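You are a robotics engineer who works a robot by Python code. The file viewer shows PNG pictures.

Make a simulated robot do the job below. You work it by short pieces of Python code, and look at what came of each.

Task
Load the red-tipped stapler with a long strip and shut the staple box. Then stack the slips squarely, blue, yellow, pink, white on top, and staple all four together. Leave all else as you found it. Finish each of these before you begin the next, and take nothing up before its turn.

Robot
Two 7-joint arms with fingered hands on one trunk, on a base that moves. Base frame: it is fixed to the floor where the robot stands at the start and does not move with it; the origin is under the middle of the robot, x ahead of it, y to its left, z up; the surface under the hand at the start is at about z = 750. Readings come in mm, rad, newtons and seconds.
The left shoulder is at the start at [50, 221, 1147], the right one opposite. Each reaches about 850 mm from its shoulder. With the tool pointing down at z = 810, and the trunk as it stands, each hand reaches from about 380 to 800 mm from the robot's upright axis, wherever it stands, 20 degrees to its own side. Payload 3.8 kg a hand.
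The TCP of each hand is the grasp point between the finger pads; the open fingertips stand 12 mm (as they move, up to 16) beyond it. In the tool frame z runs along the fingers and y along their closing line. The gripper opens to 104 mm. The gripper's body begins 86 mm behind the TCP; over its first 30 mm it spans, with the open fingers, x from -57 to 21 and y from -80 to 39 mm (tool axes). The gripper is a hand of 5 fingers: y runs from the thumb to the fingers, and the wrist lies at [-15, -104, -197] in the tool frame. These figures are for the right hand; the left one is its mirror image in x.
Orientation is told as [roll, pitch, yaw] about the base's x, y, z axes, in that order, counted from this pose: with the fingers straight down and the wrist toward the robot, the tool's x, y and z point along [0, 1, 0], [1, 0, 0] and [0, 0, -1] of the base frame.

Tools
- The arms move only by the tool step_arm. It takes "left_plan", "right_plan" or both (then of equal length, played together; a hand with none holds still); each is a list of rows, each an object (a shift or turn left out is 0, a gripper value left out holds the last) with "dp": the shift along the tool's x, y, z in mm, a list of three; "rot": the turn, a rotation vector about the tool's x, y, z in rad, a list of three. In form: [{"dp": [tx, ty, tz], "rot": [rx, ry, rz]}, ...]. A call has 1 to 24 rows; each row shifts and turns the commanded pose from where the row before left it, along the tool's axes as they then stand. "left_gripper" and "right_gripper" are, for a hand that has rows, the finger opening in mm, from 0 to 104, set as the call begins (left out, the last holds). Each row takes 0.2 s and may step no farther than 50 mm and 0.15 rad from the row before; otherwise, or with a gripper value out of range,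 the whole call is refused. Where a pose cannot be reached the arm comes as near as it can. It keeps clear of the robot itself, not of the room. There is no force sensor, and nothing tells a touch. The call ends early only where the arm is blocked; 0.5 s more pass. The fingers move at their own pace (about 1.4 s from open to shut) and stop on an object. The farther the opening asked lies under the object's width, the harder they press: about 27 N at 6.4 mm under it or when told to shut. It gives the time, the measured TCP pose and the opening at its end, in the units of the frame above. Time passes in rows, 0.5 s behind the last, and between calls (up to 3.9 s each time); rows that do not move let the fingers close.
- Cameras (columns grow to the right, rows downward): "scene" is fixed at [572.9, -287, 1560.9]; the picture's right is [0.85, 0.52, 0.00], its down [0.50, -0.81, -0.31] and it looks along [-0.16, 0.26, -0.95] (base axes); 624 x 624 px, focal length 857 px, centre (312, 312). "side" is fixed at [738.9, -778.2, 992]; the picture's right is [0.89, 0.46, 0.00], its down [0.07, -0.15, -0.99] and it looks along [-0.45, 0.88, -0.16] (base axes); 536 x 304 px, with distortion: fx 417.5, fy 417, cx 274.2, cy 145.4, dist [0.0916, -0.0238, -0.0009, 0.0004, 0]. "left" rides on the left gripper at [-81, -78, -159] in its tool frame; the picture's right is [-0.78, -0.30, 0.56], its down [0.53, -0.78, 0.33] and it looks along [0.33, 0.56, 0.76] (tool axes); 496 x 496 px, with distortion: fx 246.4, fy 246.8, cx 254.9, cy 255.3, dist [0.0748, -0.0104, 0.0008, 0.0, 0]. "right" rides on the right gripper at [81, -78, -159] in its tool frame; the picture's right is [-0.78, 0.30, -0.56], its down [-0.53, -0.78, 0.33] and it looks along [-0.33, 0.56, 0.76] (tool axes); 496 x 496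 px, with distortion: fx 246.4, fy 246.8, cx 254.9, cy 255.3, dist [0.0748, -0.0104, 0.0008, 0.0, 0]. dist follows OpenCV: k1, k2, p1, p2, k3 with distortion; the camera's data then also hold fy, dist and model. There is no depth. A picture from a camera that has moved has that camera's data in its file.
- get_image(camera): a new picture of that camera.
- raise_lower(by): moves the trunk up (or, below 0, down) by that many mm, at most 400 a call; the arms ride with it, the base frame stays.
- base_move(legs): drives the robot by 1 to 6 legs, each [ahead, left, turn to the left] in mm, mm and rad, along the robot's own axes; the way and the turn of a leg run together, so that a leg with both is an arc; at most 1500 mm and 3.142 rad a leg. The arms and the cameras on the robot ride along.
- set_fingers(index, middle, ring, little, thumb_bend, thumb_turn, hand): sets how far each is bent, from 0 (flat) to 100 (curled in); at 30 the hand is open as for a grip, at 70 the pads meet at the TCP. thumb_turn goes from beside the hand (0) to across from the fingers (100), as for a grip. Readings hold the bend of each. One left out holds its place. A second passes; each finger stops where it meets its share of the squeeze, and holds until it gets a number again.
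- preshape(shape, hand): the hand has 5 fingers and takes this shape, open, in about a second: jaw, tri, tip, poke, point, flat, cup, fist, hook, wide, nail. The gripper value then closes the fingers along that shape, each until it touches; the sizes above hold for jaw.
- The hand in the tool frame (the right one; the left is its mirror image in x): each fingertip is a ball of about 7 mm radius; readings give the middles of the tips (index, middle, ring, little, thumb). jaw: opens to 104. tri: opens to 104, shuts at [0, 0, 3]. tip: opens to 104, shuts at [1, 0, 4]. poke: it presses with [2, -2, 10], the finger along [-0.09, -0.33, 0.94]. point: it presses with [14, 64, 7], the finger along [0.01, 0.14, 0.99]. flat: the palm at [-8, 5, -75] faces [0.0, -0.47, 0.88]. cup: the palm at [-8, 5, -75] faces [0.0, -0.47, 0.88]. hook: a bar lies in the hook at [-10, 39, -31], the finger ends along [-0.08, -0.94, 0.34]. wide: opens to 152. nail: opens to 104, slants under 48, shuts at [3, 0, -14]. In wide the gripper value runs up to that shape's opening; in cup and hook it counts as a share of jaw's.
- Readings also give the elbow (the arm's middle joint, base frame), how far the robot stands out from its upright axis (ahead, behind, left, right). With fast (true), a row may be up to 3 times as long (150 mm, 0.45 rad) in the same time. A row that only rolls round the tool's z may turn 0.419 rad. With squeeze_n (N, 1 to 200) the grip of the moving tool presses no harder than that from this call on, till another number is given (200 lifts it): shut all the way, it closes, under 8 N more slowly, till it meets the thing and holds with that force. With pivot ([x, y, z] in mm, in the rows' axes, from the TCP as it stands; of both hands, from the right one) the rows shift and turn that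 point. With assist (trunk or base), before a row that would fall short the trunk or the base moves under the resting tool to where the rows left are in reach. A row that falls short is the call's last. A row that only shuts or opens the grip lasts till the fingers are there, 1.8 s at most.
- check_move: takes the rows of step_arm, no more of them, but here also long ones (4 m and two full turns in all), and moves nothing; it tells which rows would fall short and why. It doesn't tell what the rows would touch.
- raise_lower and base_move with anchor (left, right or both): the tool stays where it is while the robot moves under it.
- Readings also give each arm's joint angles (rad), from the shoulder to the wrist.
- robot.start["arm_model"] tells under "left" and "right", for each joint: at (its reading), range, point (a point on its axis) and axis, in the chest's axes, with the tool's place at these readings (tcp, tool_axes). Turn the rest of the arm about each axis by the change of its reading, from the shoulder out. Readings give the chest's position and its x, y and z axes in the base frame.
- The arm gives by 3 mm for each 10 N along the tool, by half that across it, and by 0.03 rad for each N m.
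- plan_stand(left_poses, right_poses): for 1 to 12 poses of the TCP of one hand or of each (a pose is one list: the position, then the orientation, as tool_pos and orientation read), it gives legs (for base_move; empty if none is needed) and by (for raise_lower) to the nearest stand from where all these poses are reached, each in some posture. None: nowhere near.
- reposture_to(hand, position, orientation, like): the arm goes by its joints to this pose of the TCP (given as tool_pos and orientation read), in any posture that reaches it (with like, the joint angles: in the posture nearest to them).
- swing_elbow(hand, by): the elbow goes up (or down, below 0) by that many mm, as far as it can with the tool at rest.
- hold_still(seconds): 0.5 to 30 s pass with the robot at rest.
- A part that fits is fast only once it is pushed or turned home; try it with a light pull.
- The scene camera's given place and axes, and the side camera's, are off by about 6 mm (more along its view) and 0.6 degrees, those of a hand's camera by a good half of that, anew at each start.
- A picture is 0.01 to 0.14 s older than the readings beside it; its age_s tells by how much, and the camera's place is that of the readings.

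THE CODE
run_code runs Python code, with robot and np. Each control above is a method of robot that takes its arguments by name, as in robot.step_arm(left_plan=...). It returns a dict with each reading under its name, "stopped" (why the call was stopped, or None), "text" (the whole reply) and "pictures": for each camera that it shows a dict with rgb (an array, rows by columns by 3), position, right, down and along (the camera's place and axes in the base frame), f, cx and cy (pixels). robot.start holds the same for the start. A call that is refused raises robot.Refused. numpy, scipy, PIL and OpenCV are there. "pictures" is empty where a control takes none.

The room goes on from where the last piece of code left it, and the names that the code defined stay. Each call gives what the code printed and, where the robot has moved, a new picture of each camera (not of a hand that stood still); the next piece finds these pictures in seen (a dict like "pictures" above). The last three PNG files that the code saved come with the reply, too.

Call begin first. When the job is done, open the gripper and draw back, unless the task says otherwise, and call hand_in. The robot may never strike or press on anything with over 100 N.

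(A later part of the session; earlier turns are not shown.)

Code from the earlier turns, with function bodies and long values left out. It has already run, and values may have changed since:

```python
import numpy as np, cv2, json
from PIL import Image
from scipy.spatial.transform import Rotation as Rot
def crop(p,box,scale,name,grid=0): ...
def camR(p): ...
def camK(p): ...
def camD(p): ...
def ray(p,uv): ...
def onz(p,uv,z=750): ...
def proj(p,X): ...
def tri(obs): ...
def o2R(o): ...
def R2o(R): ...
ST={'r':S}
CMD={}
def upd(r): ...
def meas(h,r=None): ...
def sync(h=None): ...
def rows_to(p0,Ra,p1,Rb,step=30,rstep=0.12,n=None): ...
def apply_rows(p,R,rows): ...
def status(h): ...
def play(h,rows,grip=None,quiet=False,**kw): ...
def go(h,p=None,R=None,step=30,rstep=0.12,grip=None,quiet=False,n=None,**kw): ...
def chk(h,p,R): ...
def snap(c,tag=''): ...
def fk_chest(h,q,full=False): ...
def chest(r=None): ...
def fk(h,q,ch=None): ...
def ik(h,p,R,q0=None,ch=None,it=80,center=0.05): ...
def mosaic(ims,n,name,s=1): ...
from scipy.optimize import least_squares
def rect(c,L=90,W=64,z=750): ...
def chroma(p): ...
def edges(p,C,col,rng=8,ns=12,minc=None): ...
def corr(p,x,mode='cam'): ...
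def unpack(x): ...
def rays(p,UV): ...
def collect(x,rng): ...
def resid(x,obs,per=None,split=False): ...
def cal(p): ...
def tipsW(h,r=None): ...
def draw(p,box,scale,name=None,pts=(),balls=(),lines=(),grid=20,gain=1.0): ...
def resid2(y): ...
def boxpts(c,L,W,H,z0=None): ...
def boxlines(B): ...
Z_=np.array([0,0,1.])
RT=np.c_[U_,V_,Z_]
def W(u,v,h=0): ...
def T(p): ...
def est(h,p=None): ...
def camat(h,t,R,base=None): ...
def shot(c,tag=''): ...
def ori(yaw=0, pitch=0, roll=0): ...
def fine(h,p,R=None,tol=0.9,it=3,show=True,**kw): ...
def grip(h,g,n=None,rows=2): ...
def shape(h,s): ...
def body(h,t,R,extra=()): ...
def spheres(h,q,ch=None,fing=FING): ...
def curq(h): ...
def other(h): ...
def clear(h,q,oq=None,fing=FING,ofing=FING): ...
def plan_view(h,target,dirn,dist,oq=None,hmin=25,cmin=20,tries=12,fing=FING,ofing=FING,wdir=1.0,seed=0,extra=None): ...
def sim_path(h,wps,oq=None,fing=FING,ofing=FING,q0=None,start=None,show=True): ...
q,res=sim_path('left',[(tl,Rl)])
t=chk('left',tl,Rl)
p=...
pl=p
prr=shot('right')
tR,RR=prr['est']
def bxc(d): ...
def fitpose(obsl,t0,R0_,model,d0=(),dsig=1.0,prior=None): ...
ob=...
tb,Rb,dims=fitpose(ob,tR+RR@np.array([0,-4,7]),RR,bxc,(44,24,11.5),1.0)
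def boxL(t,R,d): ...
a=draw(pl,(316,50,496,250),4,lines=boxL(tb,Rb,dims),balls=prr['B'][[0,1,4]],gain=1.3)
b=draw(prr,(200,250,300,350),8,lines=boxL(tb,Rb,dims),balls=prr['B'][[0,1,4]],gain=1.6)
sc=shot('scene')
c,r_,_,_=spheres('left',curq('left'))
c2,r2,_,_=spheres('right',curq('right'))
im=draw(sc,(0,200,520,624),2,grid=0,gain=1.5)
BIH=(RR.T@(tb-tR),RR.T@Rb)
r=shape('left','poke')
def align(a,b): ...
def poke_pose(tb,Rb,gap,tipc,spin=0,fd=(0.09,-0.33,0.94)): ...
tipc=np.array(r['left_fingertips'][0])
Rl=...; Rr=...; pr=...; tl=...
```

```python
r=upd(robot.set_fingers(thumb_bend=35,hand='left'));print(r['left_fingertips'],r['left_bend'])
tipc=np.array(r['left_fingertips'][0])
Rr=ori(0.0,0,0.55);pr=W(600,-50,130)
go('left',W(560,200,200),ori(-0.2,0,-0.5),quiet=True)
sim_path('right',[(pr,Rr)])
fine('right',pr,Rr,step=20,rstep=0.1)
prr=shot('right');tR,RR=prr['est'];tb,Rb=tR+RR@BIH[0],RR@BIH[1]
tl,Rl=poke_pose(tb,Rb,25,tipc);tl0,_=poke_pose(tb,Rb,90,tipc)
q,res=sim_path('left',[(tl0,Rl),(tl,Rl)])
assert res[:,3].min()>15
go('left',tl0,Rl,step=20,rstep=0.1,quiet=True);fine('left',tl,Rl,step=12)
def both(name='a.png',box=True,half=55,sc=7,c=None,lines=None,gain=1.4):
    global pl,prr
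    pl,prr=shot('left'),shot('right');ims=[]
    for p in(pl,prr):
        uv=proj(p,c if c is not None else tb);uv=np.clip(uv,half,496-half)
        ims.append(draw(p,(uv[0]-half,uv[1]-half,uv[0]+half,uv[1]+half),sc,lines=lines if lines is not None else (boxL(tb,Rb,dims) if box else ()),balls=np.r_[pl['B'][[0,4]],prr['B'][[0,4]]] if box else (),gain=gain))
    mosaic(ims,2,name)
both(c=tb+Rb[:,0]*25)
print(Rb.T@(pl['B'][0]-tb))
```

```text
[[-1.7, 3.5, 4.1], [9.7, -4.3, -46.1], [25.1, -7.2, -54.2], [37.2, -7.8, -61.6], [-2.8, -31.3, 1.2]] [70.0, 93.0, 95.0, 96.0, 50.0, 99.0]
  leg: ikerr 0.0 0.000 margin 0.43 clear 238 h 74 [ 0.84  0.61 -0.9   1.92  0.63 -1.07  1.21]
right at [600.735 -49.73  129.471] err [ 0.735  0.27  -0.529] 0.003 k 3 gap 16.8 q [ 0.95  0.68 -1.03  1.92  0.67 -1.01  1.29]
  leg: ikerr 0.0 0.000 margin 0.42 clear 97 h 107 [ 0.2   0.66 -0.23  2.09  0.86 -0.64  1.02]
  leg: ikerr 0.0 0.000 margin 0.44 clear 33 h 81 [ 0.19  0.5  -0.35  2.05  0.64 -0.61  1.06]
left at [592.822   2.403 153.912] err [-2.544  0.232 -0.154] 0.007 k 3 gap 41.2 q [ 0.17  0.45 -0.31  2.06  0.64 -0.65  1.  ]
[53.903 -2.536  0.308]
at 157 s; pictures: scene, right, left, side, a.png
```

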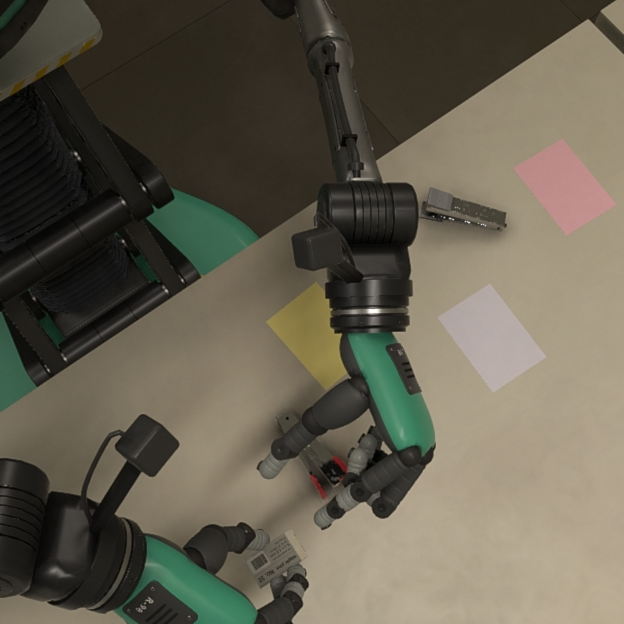

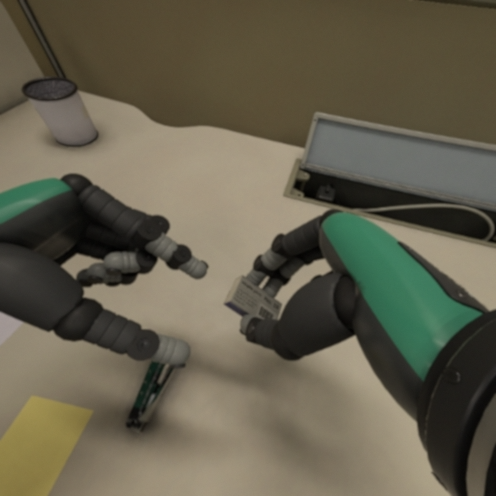

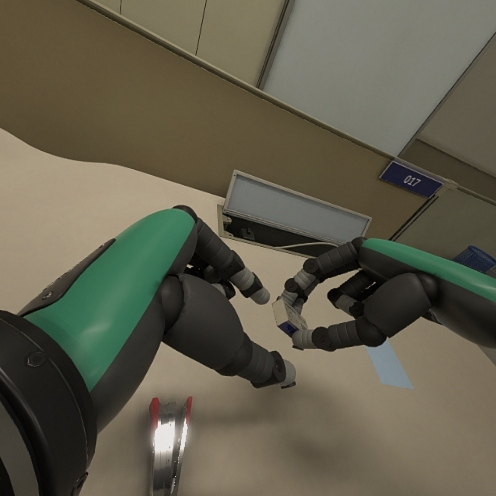

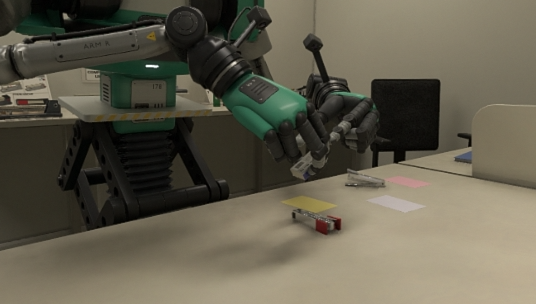

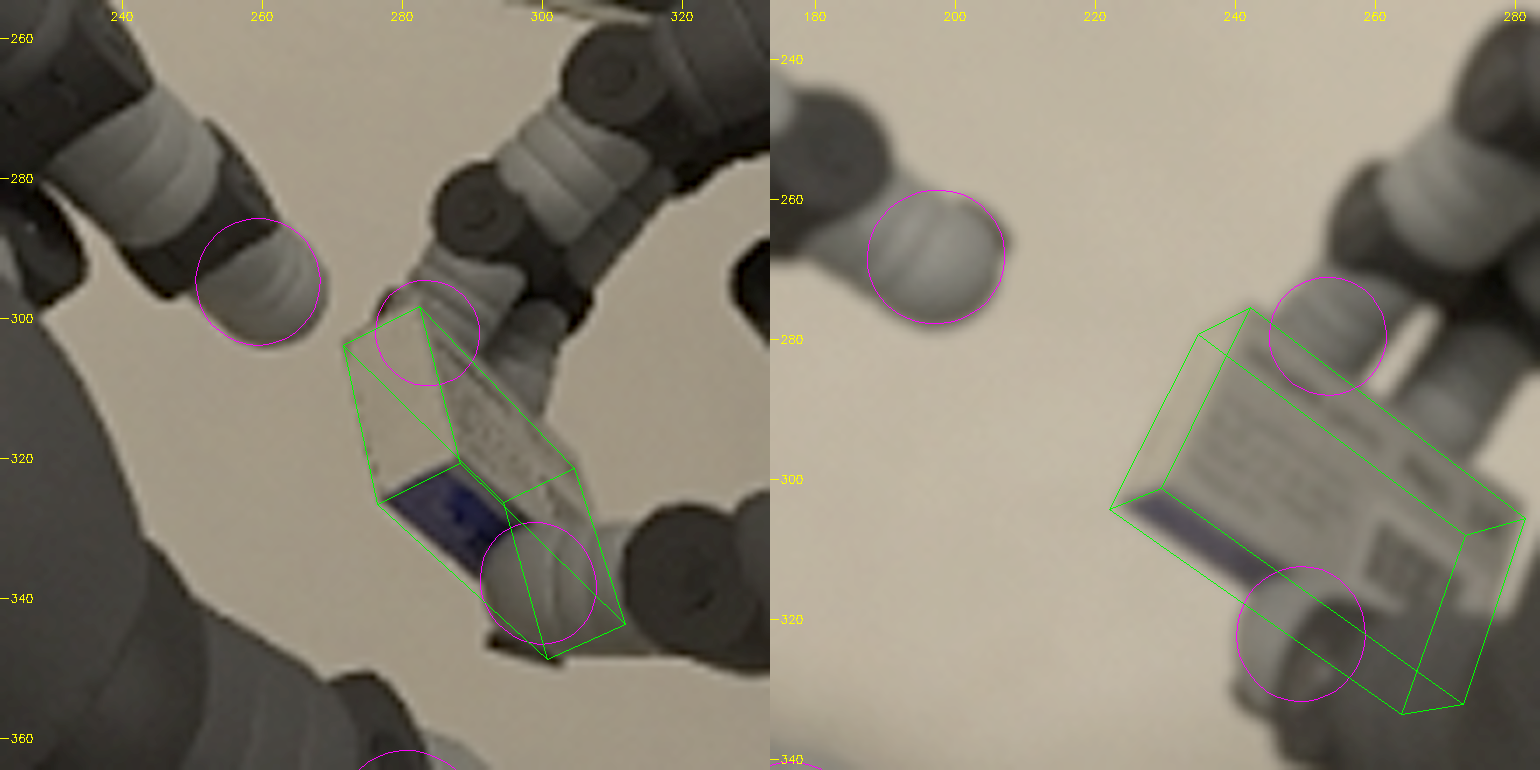

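```python
def nudge(h,d,n=2,show=True,frame=None,**kw):
    t0,_=est(h);f0=fk(h,curq(h))[0]
    go(h,CMD[h][0]+np.array(d,float),quiet=True,n=n,**kw);t1,_=est(h);f1=fk(h,curq(h))[0]
    F=RT if frame is None else frame
    if show: print('cmd',(F.T@d).round(1),'est',(F.T@(t1-t0)).round(1),'fk',(F.T@(f1-f0)).round(1),'q',curq(h),'chest',ST['r']['chest position'])
    return t1-t0
for d in [(0,0,0),(0,2.5,0),(0,0,0),(-5,0,0),(-5,0,0),(-2,0,0),(-2,0,0),(-2,0,0),(-1,0,0),(-1,0,0),(0,0,1),(0,0,-1)]:
    nudge('left',Rb@np.array(d,float),frame=Rb)
both(c=tb+Rb[:,0]*25)
print(Rb.T@(pl['B'][0]-tb),Rb.T@(prr['est'][0]-tR))
```

```text
cmd [0. 0. 0.] est [-0.2  0.1  0.2] fk [0.  0.1 0. ] q [ 0.171  0.454 -0.312  2.059  0.644 -0.646  1.004] chest [55.1, -76.5, 1155.2]
cmd [-0.   2.5  0. ] est [-0.1  3.5 -0.5] fk [-0.3  3.2 -0.2] q [ 0.183  0.452 -0.316  2.047  0.649 -0.646  1.002] chest [55.1, -76.5, 1155.2]
cmd [0. 0. 0.] est [ 0.1 -0.  -0.2] fk [ 0.2 -0.2 -0.9] q [ 0.183  0.452 -0.316  2.049  0.648 -0.646  1.002] chest [55.1, -76.5, 1155.2]
cmd [-5.  0.  0.] est [-4.5 -1.5 -0.6] fk [-4.8 -0.7  0.5] q [ 0.18   0.442 -0.323  2.047  0.632 -0.646  1.004] chest [55.1, -76.6, 1155.2]
cmd [-5.  0.  0.] est [-5.2  1.2  0.8] fk [-4.5  0.2  0.9] q [ 0.178  0.433 -0.33   2.04   0.623 -0.639  1.002] chest [55.1, -76.6, 1155.2]
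cmd [-2.  0.  0.] est [-2.3 -0.6  1.2] fk [-2.4 -0.6 -0.4] q [ 0.175  0.426 -0.333  2.04   0.614 -0.637  1.002] chest [55.1, -76.5, 1155.2]
cmd [-2.  0.  0.] est [-0.2  1.1 -0.1] fk [-1.6  0.3  0.4] q [ 0.176  0.422 -0.335  2.037  0.611 -0.639  1.002] chest [55.1, -76.5, 1155.2]
cmd [-2.  0.  0.] est [-3.4  0.6 -1. ] fk [-2.5  0.4  0.1] q [ 0.176  0.415 -0.339  2.033  0.602 -0.637  1.002] chest [55.0, -76.5, 1155.2]
cmd [-1.  0.  0.] est [-3.2 -1.6  0.7] fk [-2.  -0.5 -0.8] q [ 0.175  0.41  -0.342  2.033  0.597 -0.637  1.004] chest [55.1, -76.5, 1155.2]
cmd [-1.  0.  0.] est [ 0.6  0.  -1.5] fk [ 0.2  0.4 -0.6] q [ 0.175  0.408 -0.342  2.033  0.593 -0.635  1.004] chest [55.1, -76.5, 1155.2]
cmd [-0.  0.  1.] est [-0.1  0.8  3.4] fk [-0.4  0.4  2. ] q [ 0.175  0.41  -0.342  2.028  0.599 -0.632  1.   ] chest [55.1, -76.5, 1155.2]
cmd [ 0. -0. -1.] est [-0.3 -0.6 -1.5] fk [ 0.1 -1.3 -1.7] q [ 0.173  0.41  -0.342  2.035  0.595 -0.635  1.002] chest [55.1, -76.5, 1155.2]
[35.066  0.47   1.209] [-0.041  0.05  -0.095]
at 166 s; pictures: scene, left, side, a.png
```

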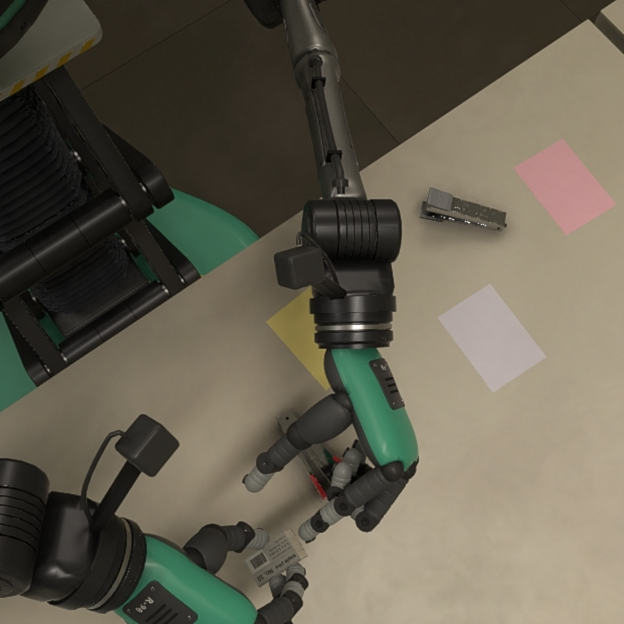

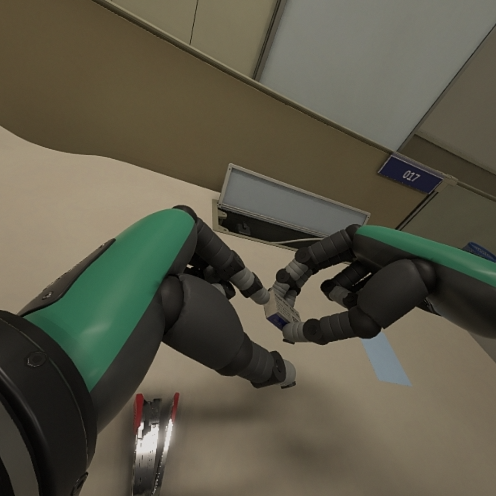

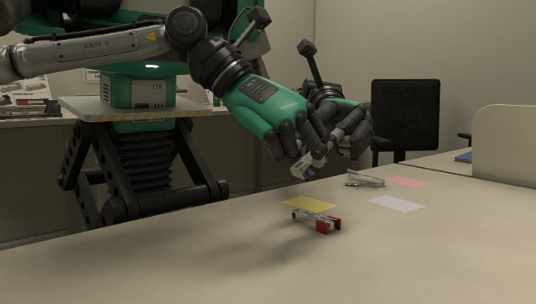

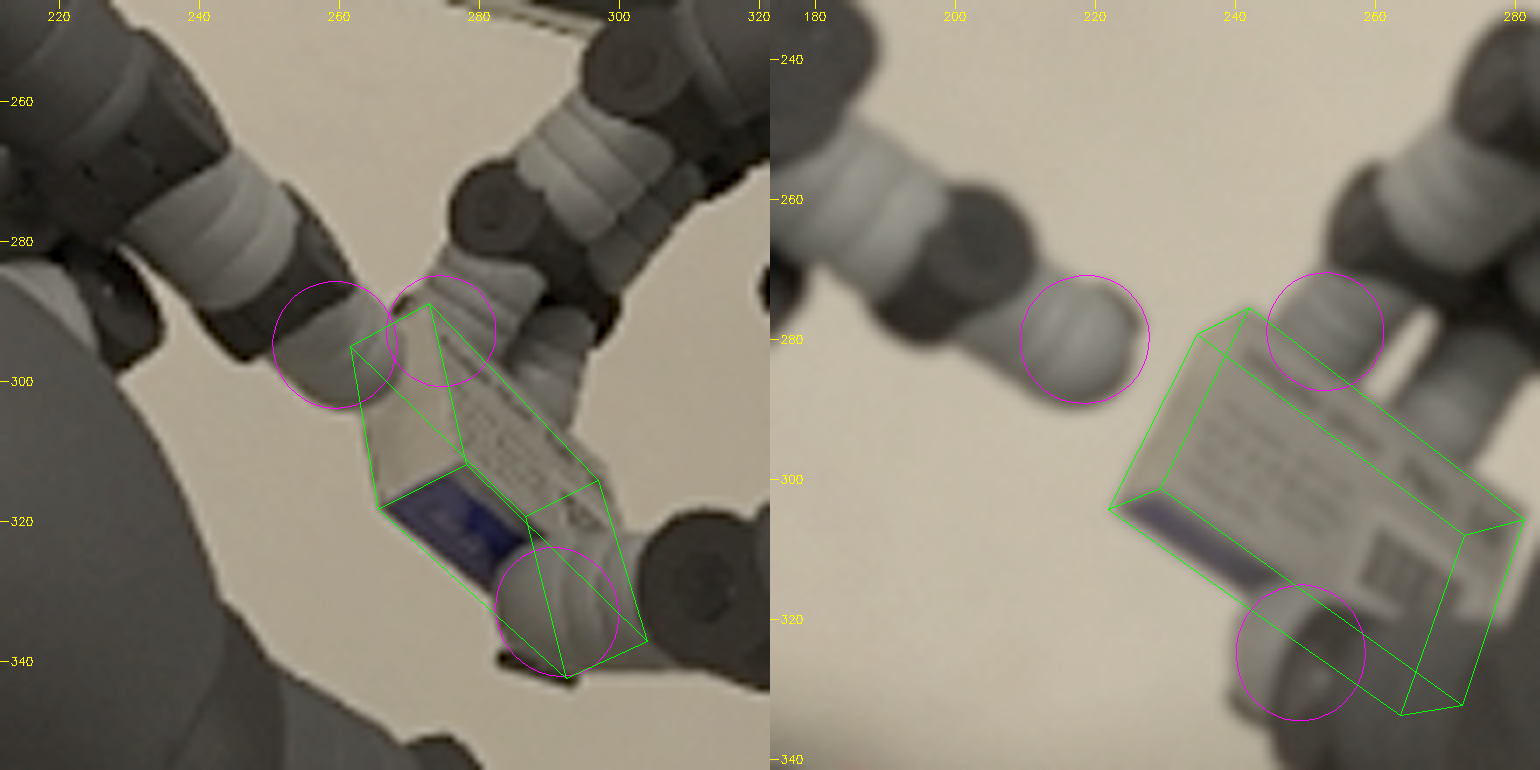

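```python
nudge('left',Rb@np.array([-6,-0.5,-0.7]),frame=Rb,n=3)
both('a.png',c=tb+Rb[:,0]*5);print(Rb.T@(pl['B'][0]-tb))
nudge('left',Rb@np.array([-4,0,0]),frame=Rb,n=4)
both('b.png',c=tb+Rb[:,0]*5);print(Rb.T@(pl['B'][0]-tb),pl['tips'][0],prr['tips'])
sd,sc=shot('side'),shot('scene');ims=[]
for p in(sd,sc):
    uv=proj(p,tb);ims.append(draw(p,(uv[0]-40,uv[1]-40,uv[0]+40,uv[1]+40),9,gain=1.4))
mosaic(ims,2,'c.png')
```

```text
cmd [-6.  -0.5 -0.7] est [-5.  -0.7 -1.5] fk [-5.3 -0.8 -0.7] q [ 0.169  0.396 -0.349  2.032  0.579 -0.632  1.004] chest [55.0, -76.5, 1155.2]
[30.049 -0.197 -0.316]
cmd [-4.  0.  0.] est [-3.8 -0.4 -0.4] fk [-5.1 -0.3  1.7] q [ 0.166  0.386 -0.356  2.026  0.564 -0.63   1.004] chest [55.0, -76.5, 1155.2]
[26.275 -0.593 -0.759] [-1.7  3.5  4.1] [[  9.5  13.    3.8]
 [ -9.5  11.6   3.4]
 [-25.8  -5.1 -65.9]
 [-36.5  -5.  -71. ]
 [ -0.5 -22.1   2.9]]
at 168 s; pictures: scene, left, side, a.png, b.png, c.png
```

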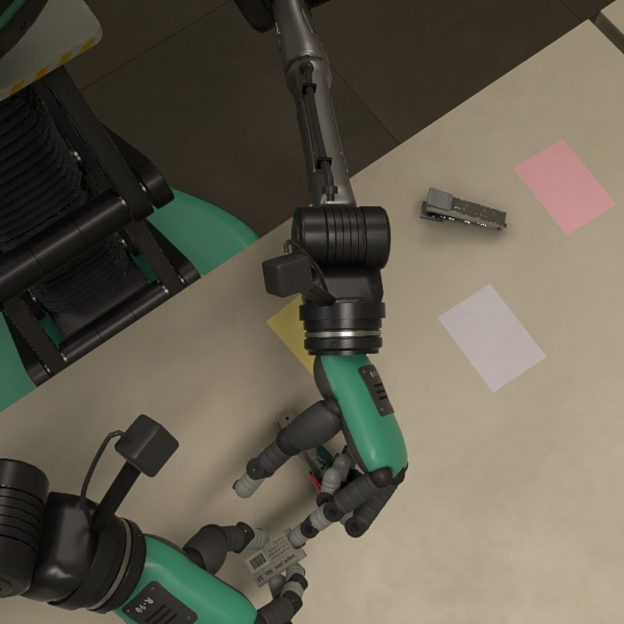

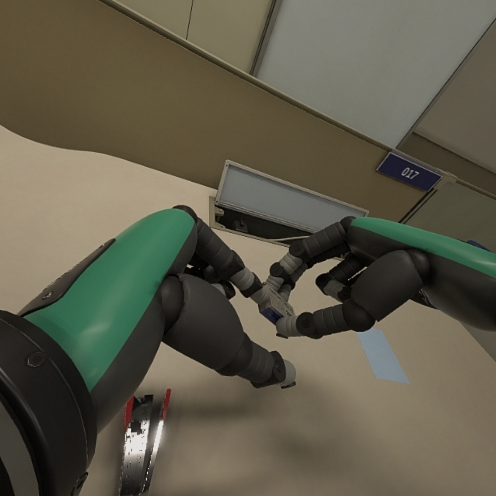

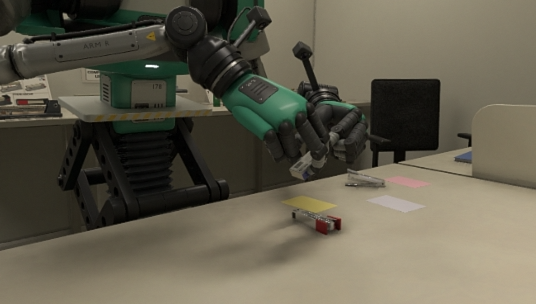

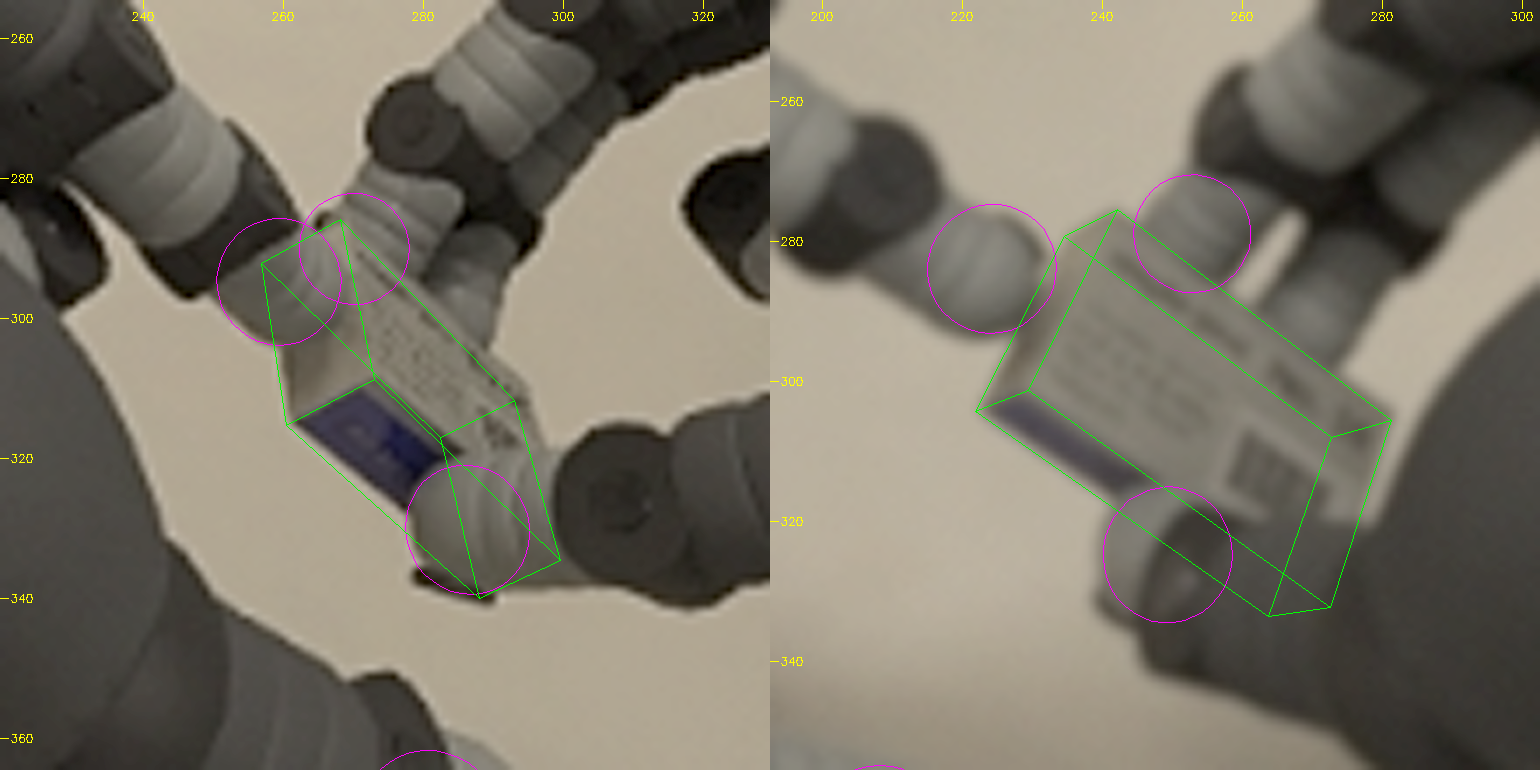

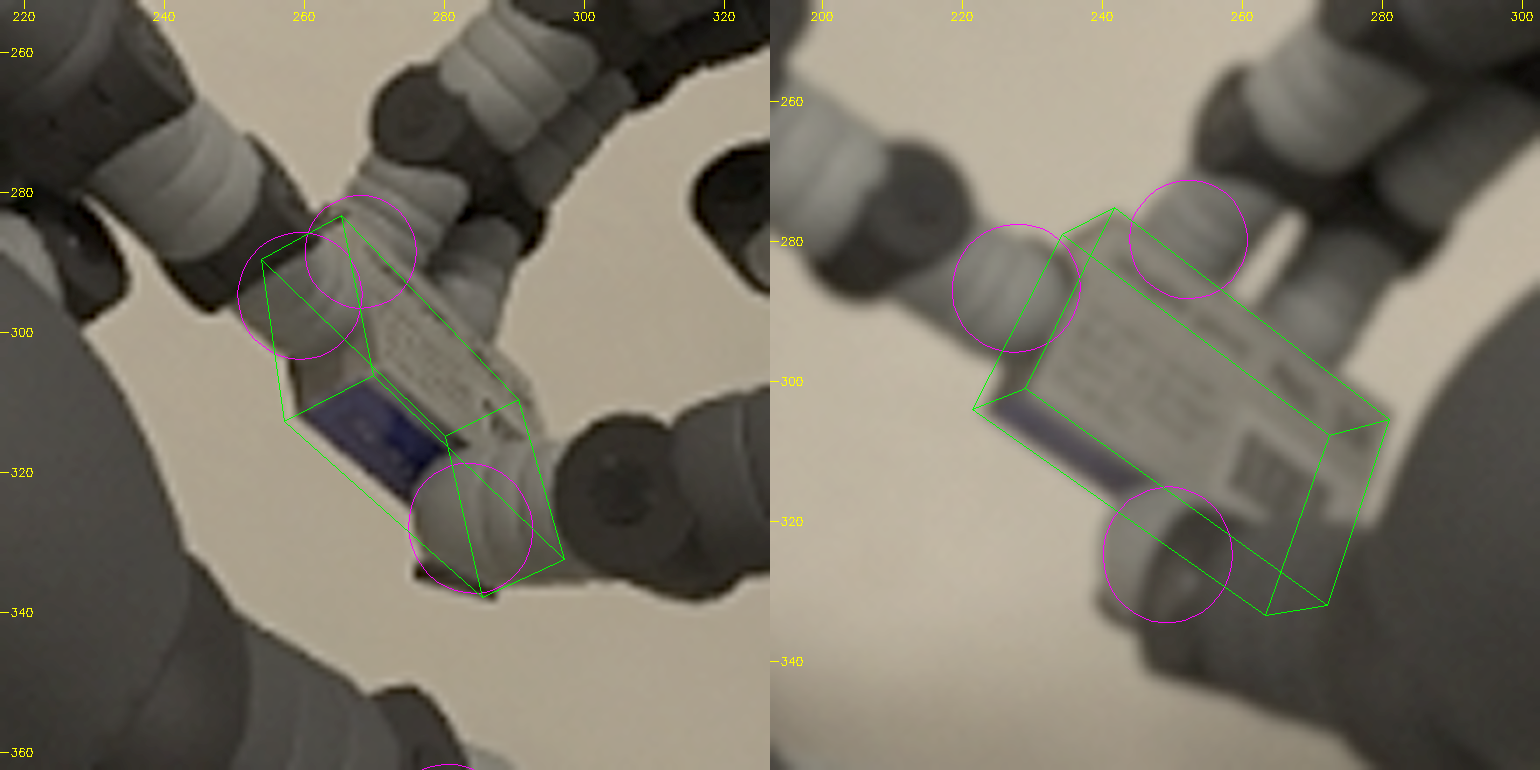

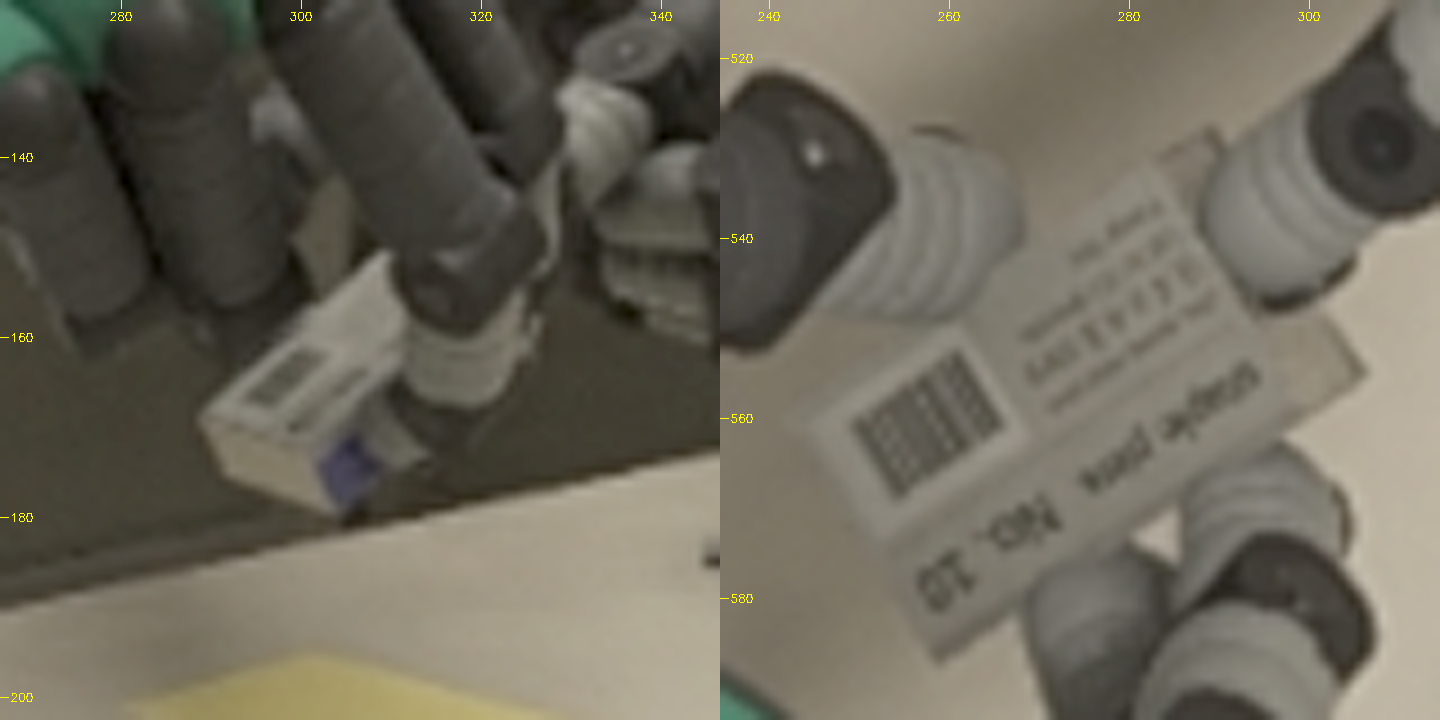

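```python
def look4(c,half=(40,40,32,32),size=400,gain=1.4,cams=('left','right','side','scene'),lines=(),pts=()):
    ims=[];P_={}
    for cam,hf in zip(cams,half):
        p=shot(cam);P_[cam]=p;H,Wd=p['rgb'].shape[:2];uv=proj(p,c);uv=np.clip(np.round(uv),hf,[Wd-hf,H-hf])
        ims.append(draw(p,(uv[0]-hf,uv[1]-hf,uv[0]+hf,uv[1]+hf),size/(2*hf),gain=gain,lines=lines,pts=pts))
    return ims,P_
rows_=[]
for k in range(2):
    nudge('left',Rb@np.array([-2,0,0]),frame=Rb,n=3)
    ims,P_=look4(tb);rows_+=ims;print(Rb.T@(P_['left']['B'][0]-tb),P_['left']['tips'][0],P_['right']['tips'][[0,1,4]].tolist())
mosaic(rows_,4,'a.png')
```

```text
cmd [-2.  0.  0.] est [-2.8  1.9  0.6] fk [-2.   0.9 -1.4] q [ 0.169  0.379 -0.36   2.021  0.56  -0.627  1.002] chest [55.0, -76.5, 1155.2]
[23.734  0.265 -0.379] [-2.   2.6  3.5] [[9.5, 13.0, 3.8], [-9.5, 11.6, 3.4], [-0.8, -22.2, 3.0]]
cmd [-2.  0.  0.] est [-0.4 -2.3  2.2] fk [-0.6 -0.5  0.9] q [ 0.166  0.379 -0.36   2.021  0.56  -0.625  1.002] chest [55.1, -76.5, 1155.2]
[23.316 -2.071  1.854] [-2.   2.6  3.5] [[9.5, 13.0, 3.8], [-9.5, 11.6, 3.4], [-0.8, -22.2, 3.0]]
at 169 s; pictures: scene, side, a.png
```

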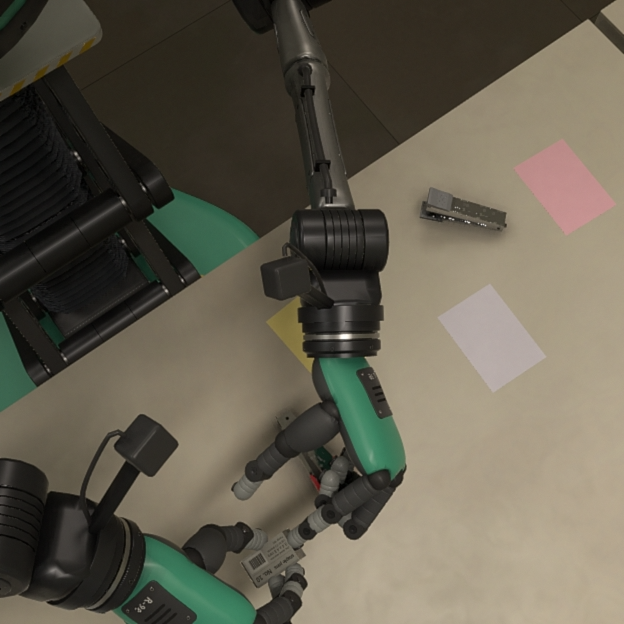

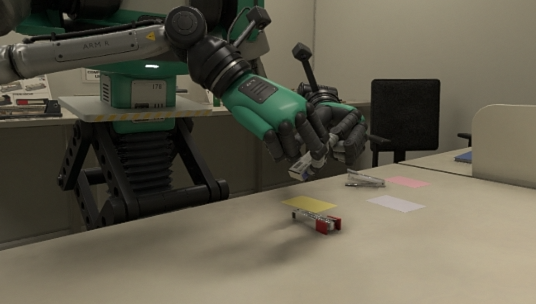

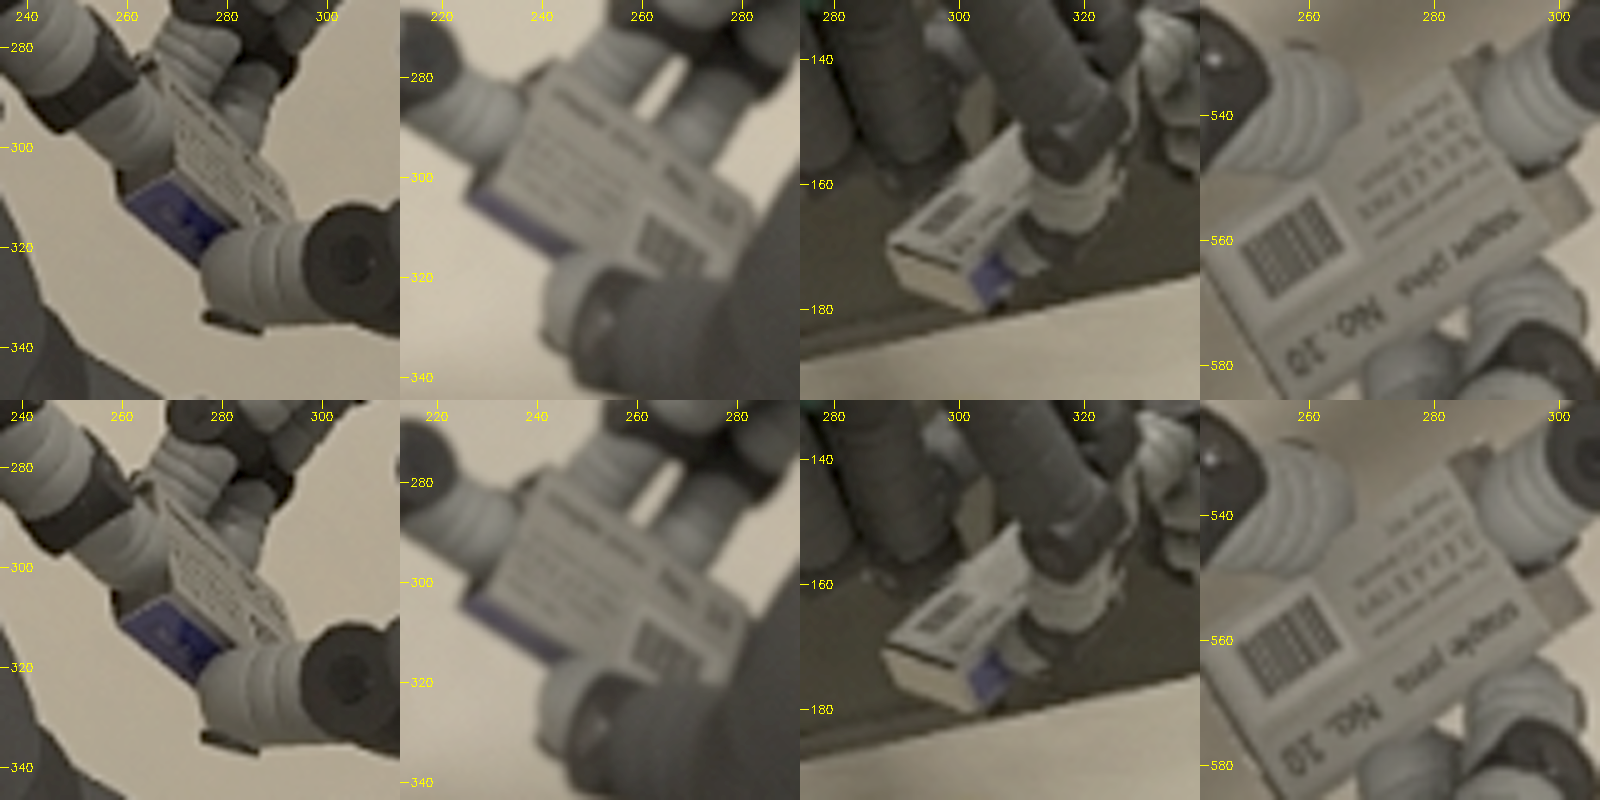

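```python
rows_=[]
for d in [(-2,0,0.5),(-1.5,0,0),(25,0,0)]:
    nudge('left',Rb@np.array(d,float),frame=Rb,n=4)
    ims,P_=look4(tb,half=(45,40,34,38));rows_+=ims;print(Rb.T@(P_['left']['B'][0]-tb),P_['left']['tips'][0],P_['right']['tips'][[0,1,4]].tolist())
mosaic(rows_,4,'a.png')
```

```text
cmd [-2.   0.   0.5] est [-1.1  0.8 -2.9] fk [-0.3  1.1 -0.5] q [ 0.168  0.375 -0.361  2.018  0.555 -0.623  1.002] chest [55.1, -76.5, 1155.2]
[22.181 -1.311 -1.028] [-2.   2.6  3.5] [[9.5, 13.0, 3.8], [-9.5, 11.6, 3.4], [-0.8, -22.2, 3.0]]
cmd [-1.5  0.   0. ] est [-1.5 -0.   0.6] fk [-2.1 -0.7 -0.1] q [ 0.166  0.37  -0.363  2.018  0.55  -0.625  1.002] chest [55.1, -76.5, 1155.2]
[20.641 -1.342 -0.419] [-2.   2.6  3.5] [[9.5, 13.0, 3.8], [-9.5, 11.6, 3.4], [-0.8, -22.2, 3.0]]
cmd [25. -0. -0.] est [23.   0.5 -0.7] fk [21.6 -0.6 -0.7] q [ 0.173  0.422 -0.33   2.046  0.613 -0.646  1.002] chest [55.1, -76.4, 1155.2]
[43.943  0.202 -1.168] [-2.1  3.7  3.6] [[9.0, 13.5, 4.2], [-9.5, 11.6, 3.4], [0.6, -22.2, 2.3]]
at 172 s; pictures: scene, left, side, a.png
```

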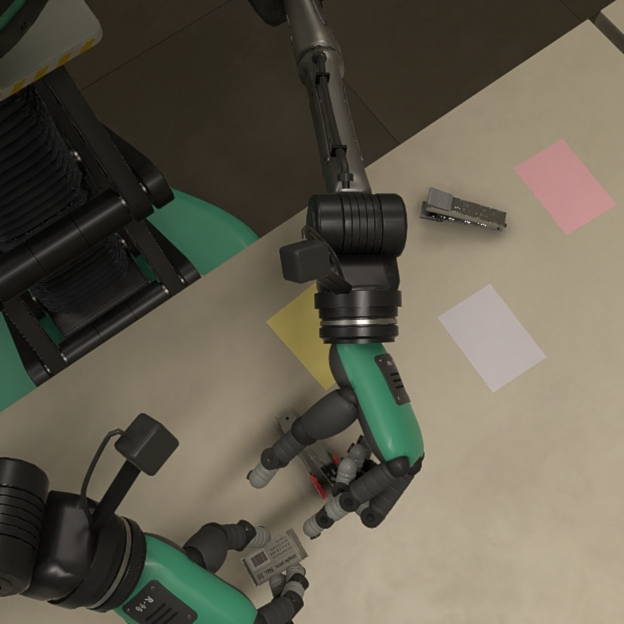

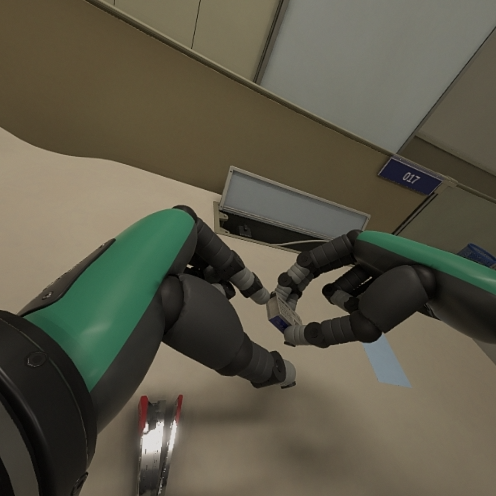

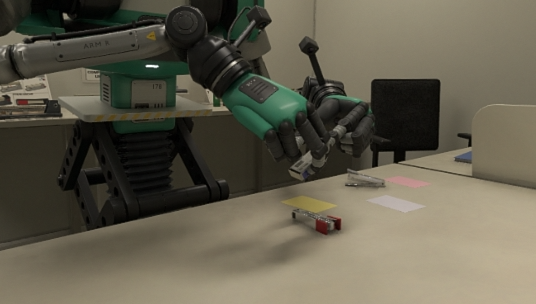

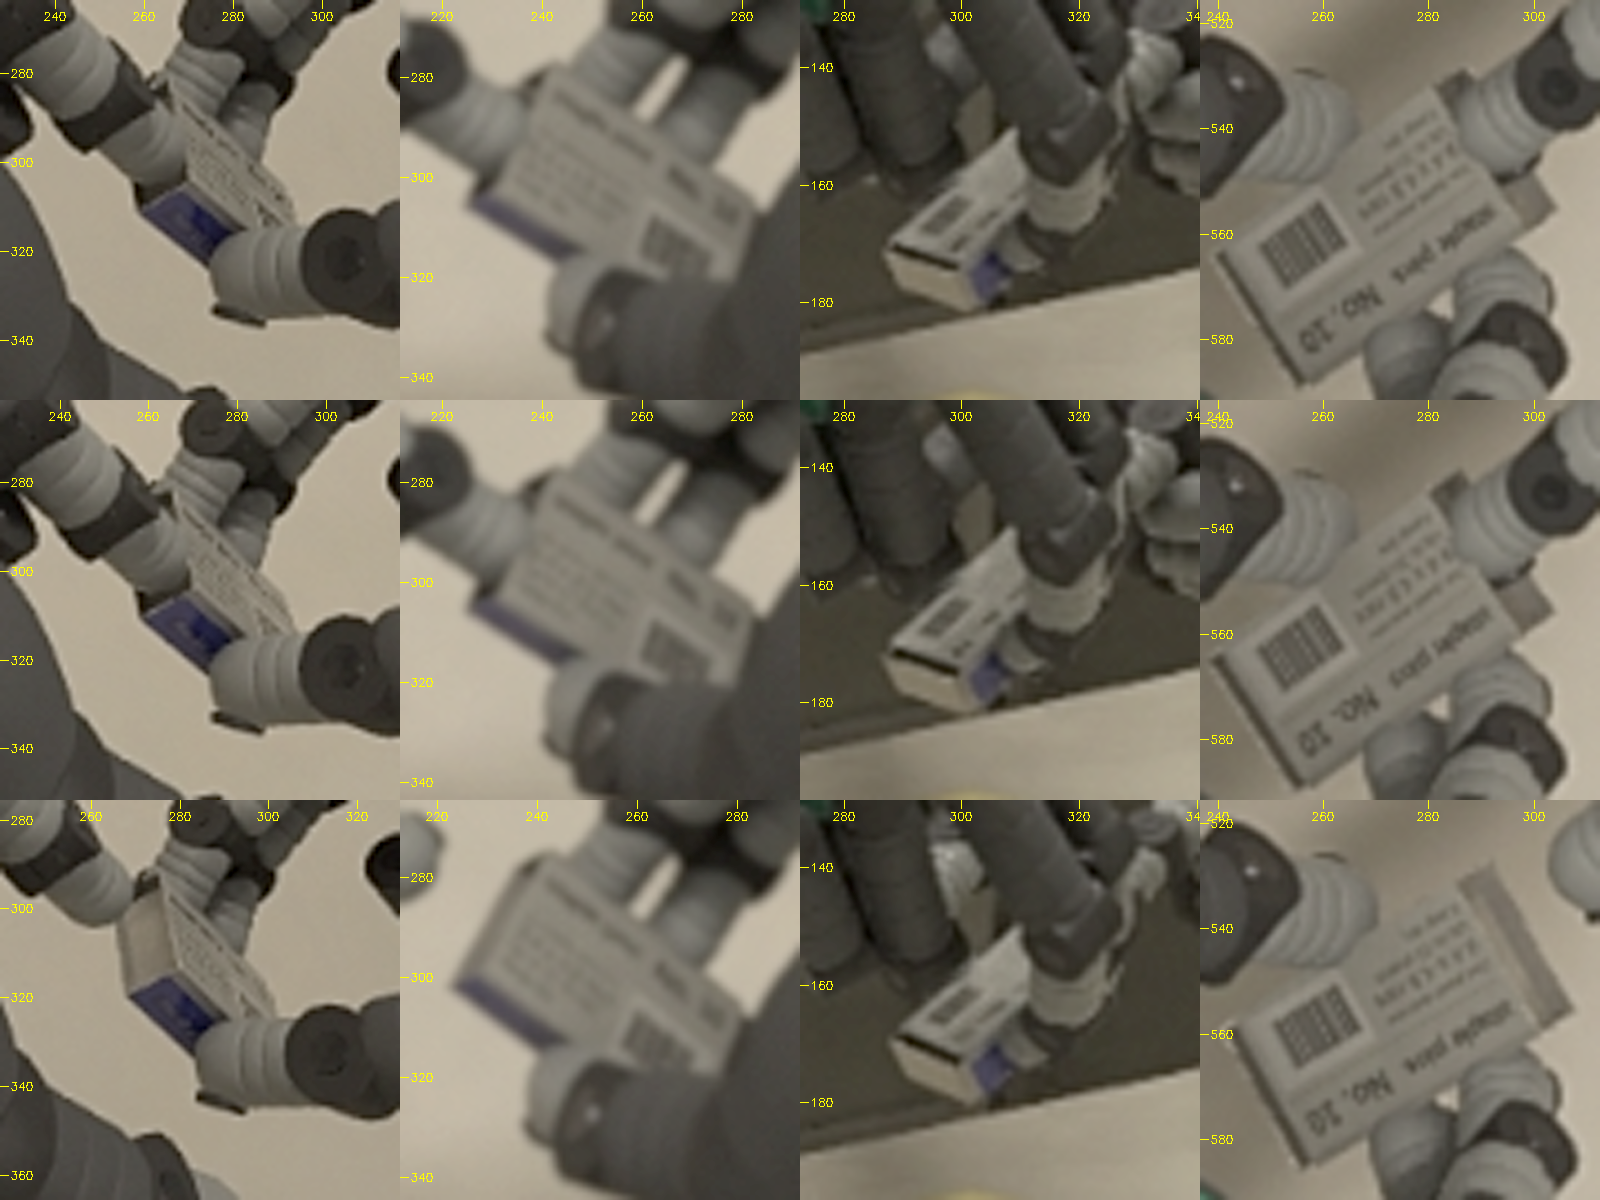

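```python
go('left',CMD['left'][0]+Rb[:,0]*60+Z_*10,quiet=True)
ims=[]
for b in(10,35,55):
    r=upd(robot.set_fingers(index=95,little=b,thumb_bend=60,hand='left'));print(b,r['left_fingertips'],r['left_bend'])
    pl=shot('left');i_,P_=look4(pl['B'][3],half=(50,50,40,45),size=480,cams=('left','right','side','scene'));ims+=i_[1:]
mosaic(ims,3,'a.png')
```

```text
10 [[-6.7, 11.5, 6.1], [9.7, -4.3, -46.1], [25.1, -7.2, -54.2], [38.8, 0.1, -40.0], [-3.7, -22.0, 2.9]] [62.0, 93.0, 95.0, 81.0, 61.0, 99.0]
35 [[-7.1, 8.7, 5.4], [9.7, -4.3, -46.1], [25.1, -7.2, -54.2], [47.8, 9.6, -22.6], [-3.7, -22.0, 2.9]] [63.0, 93.0, 95.0, 71.0, 61.0, 99.0]
55 [[-6.1, 1.1, 2.2], [9.7, -4.3, -46.1], [25.1, -7.2, -54.2], [46.3, 21.2, -13.0], [-3.7, -22.0, 2.9]] [72.0, 93.0, 95.0, 60.0, 61.0, 99.0]
at 177 s; pictures: scene, left, side, a.png
```

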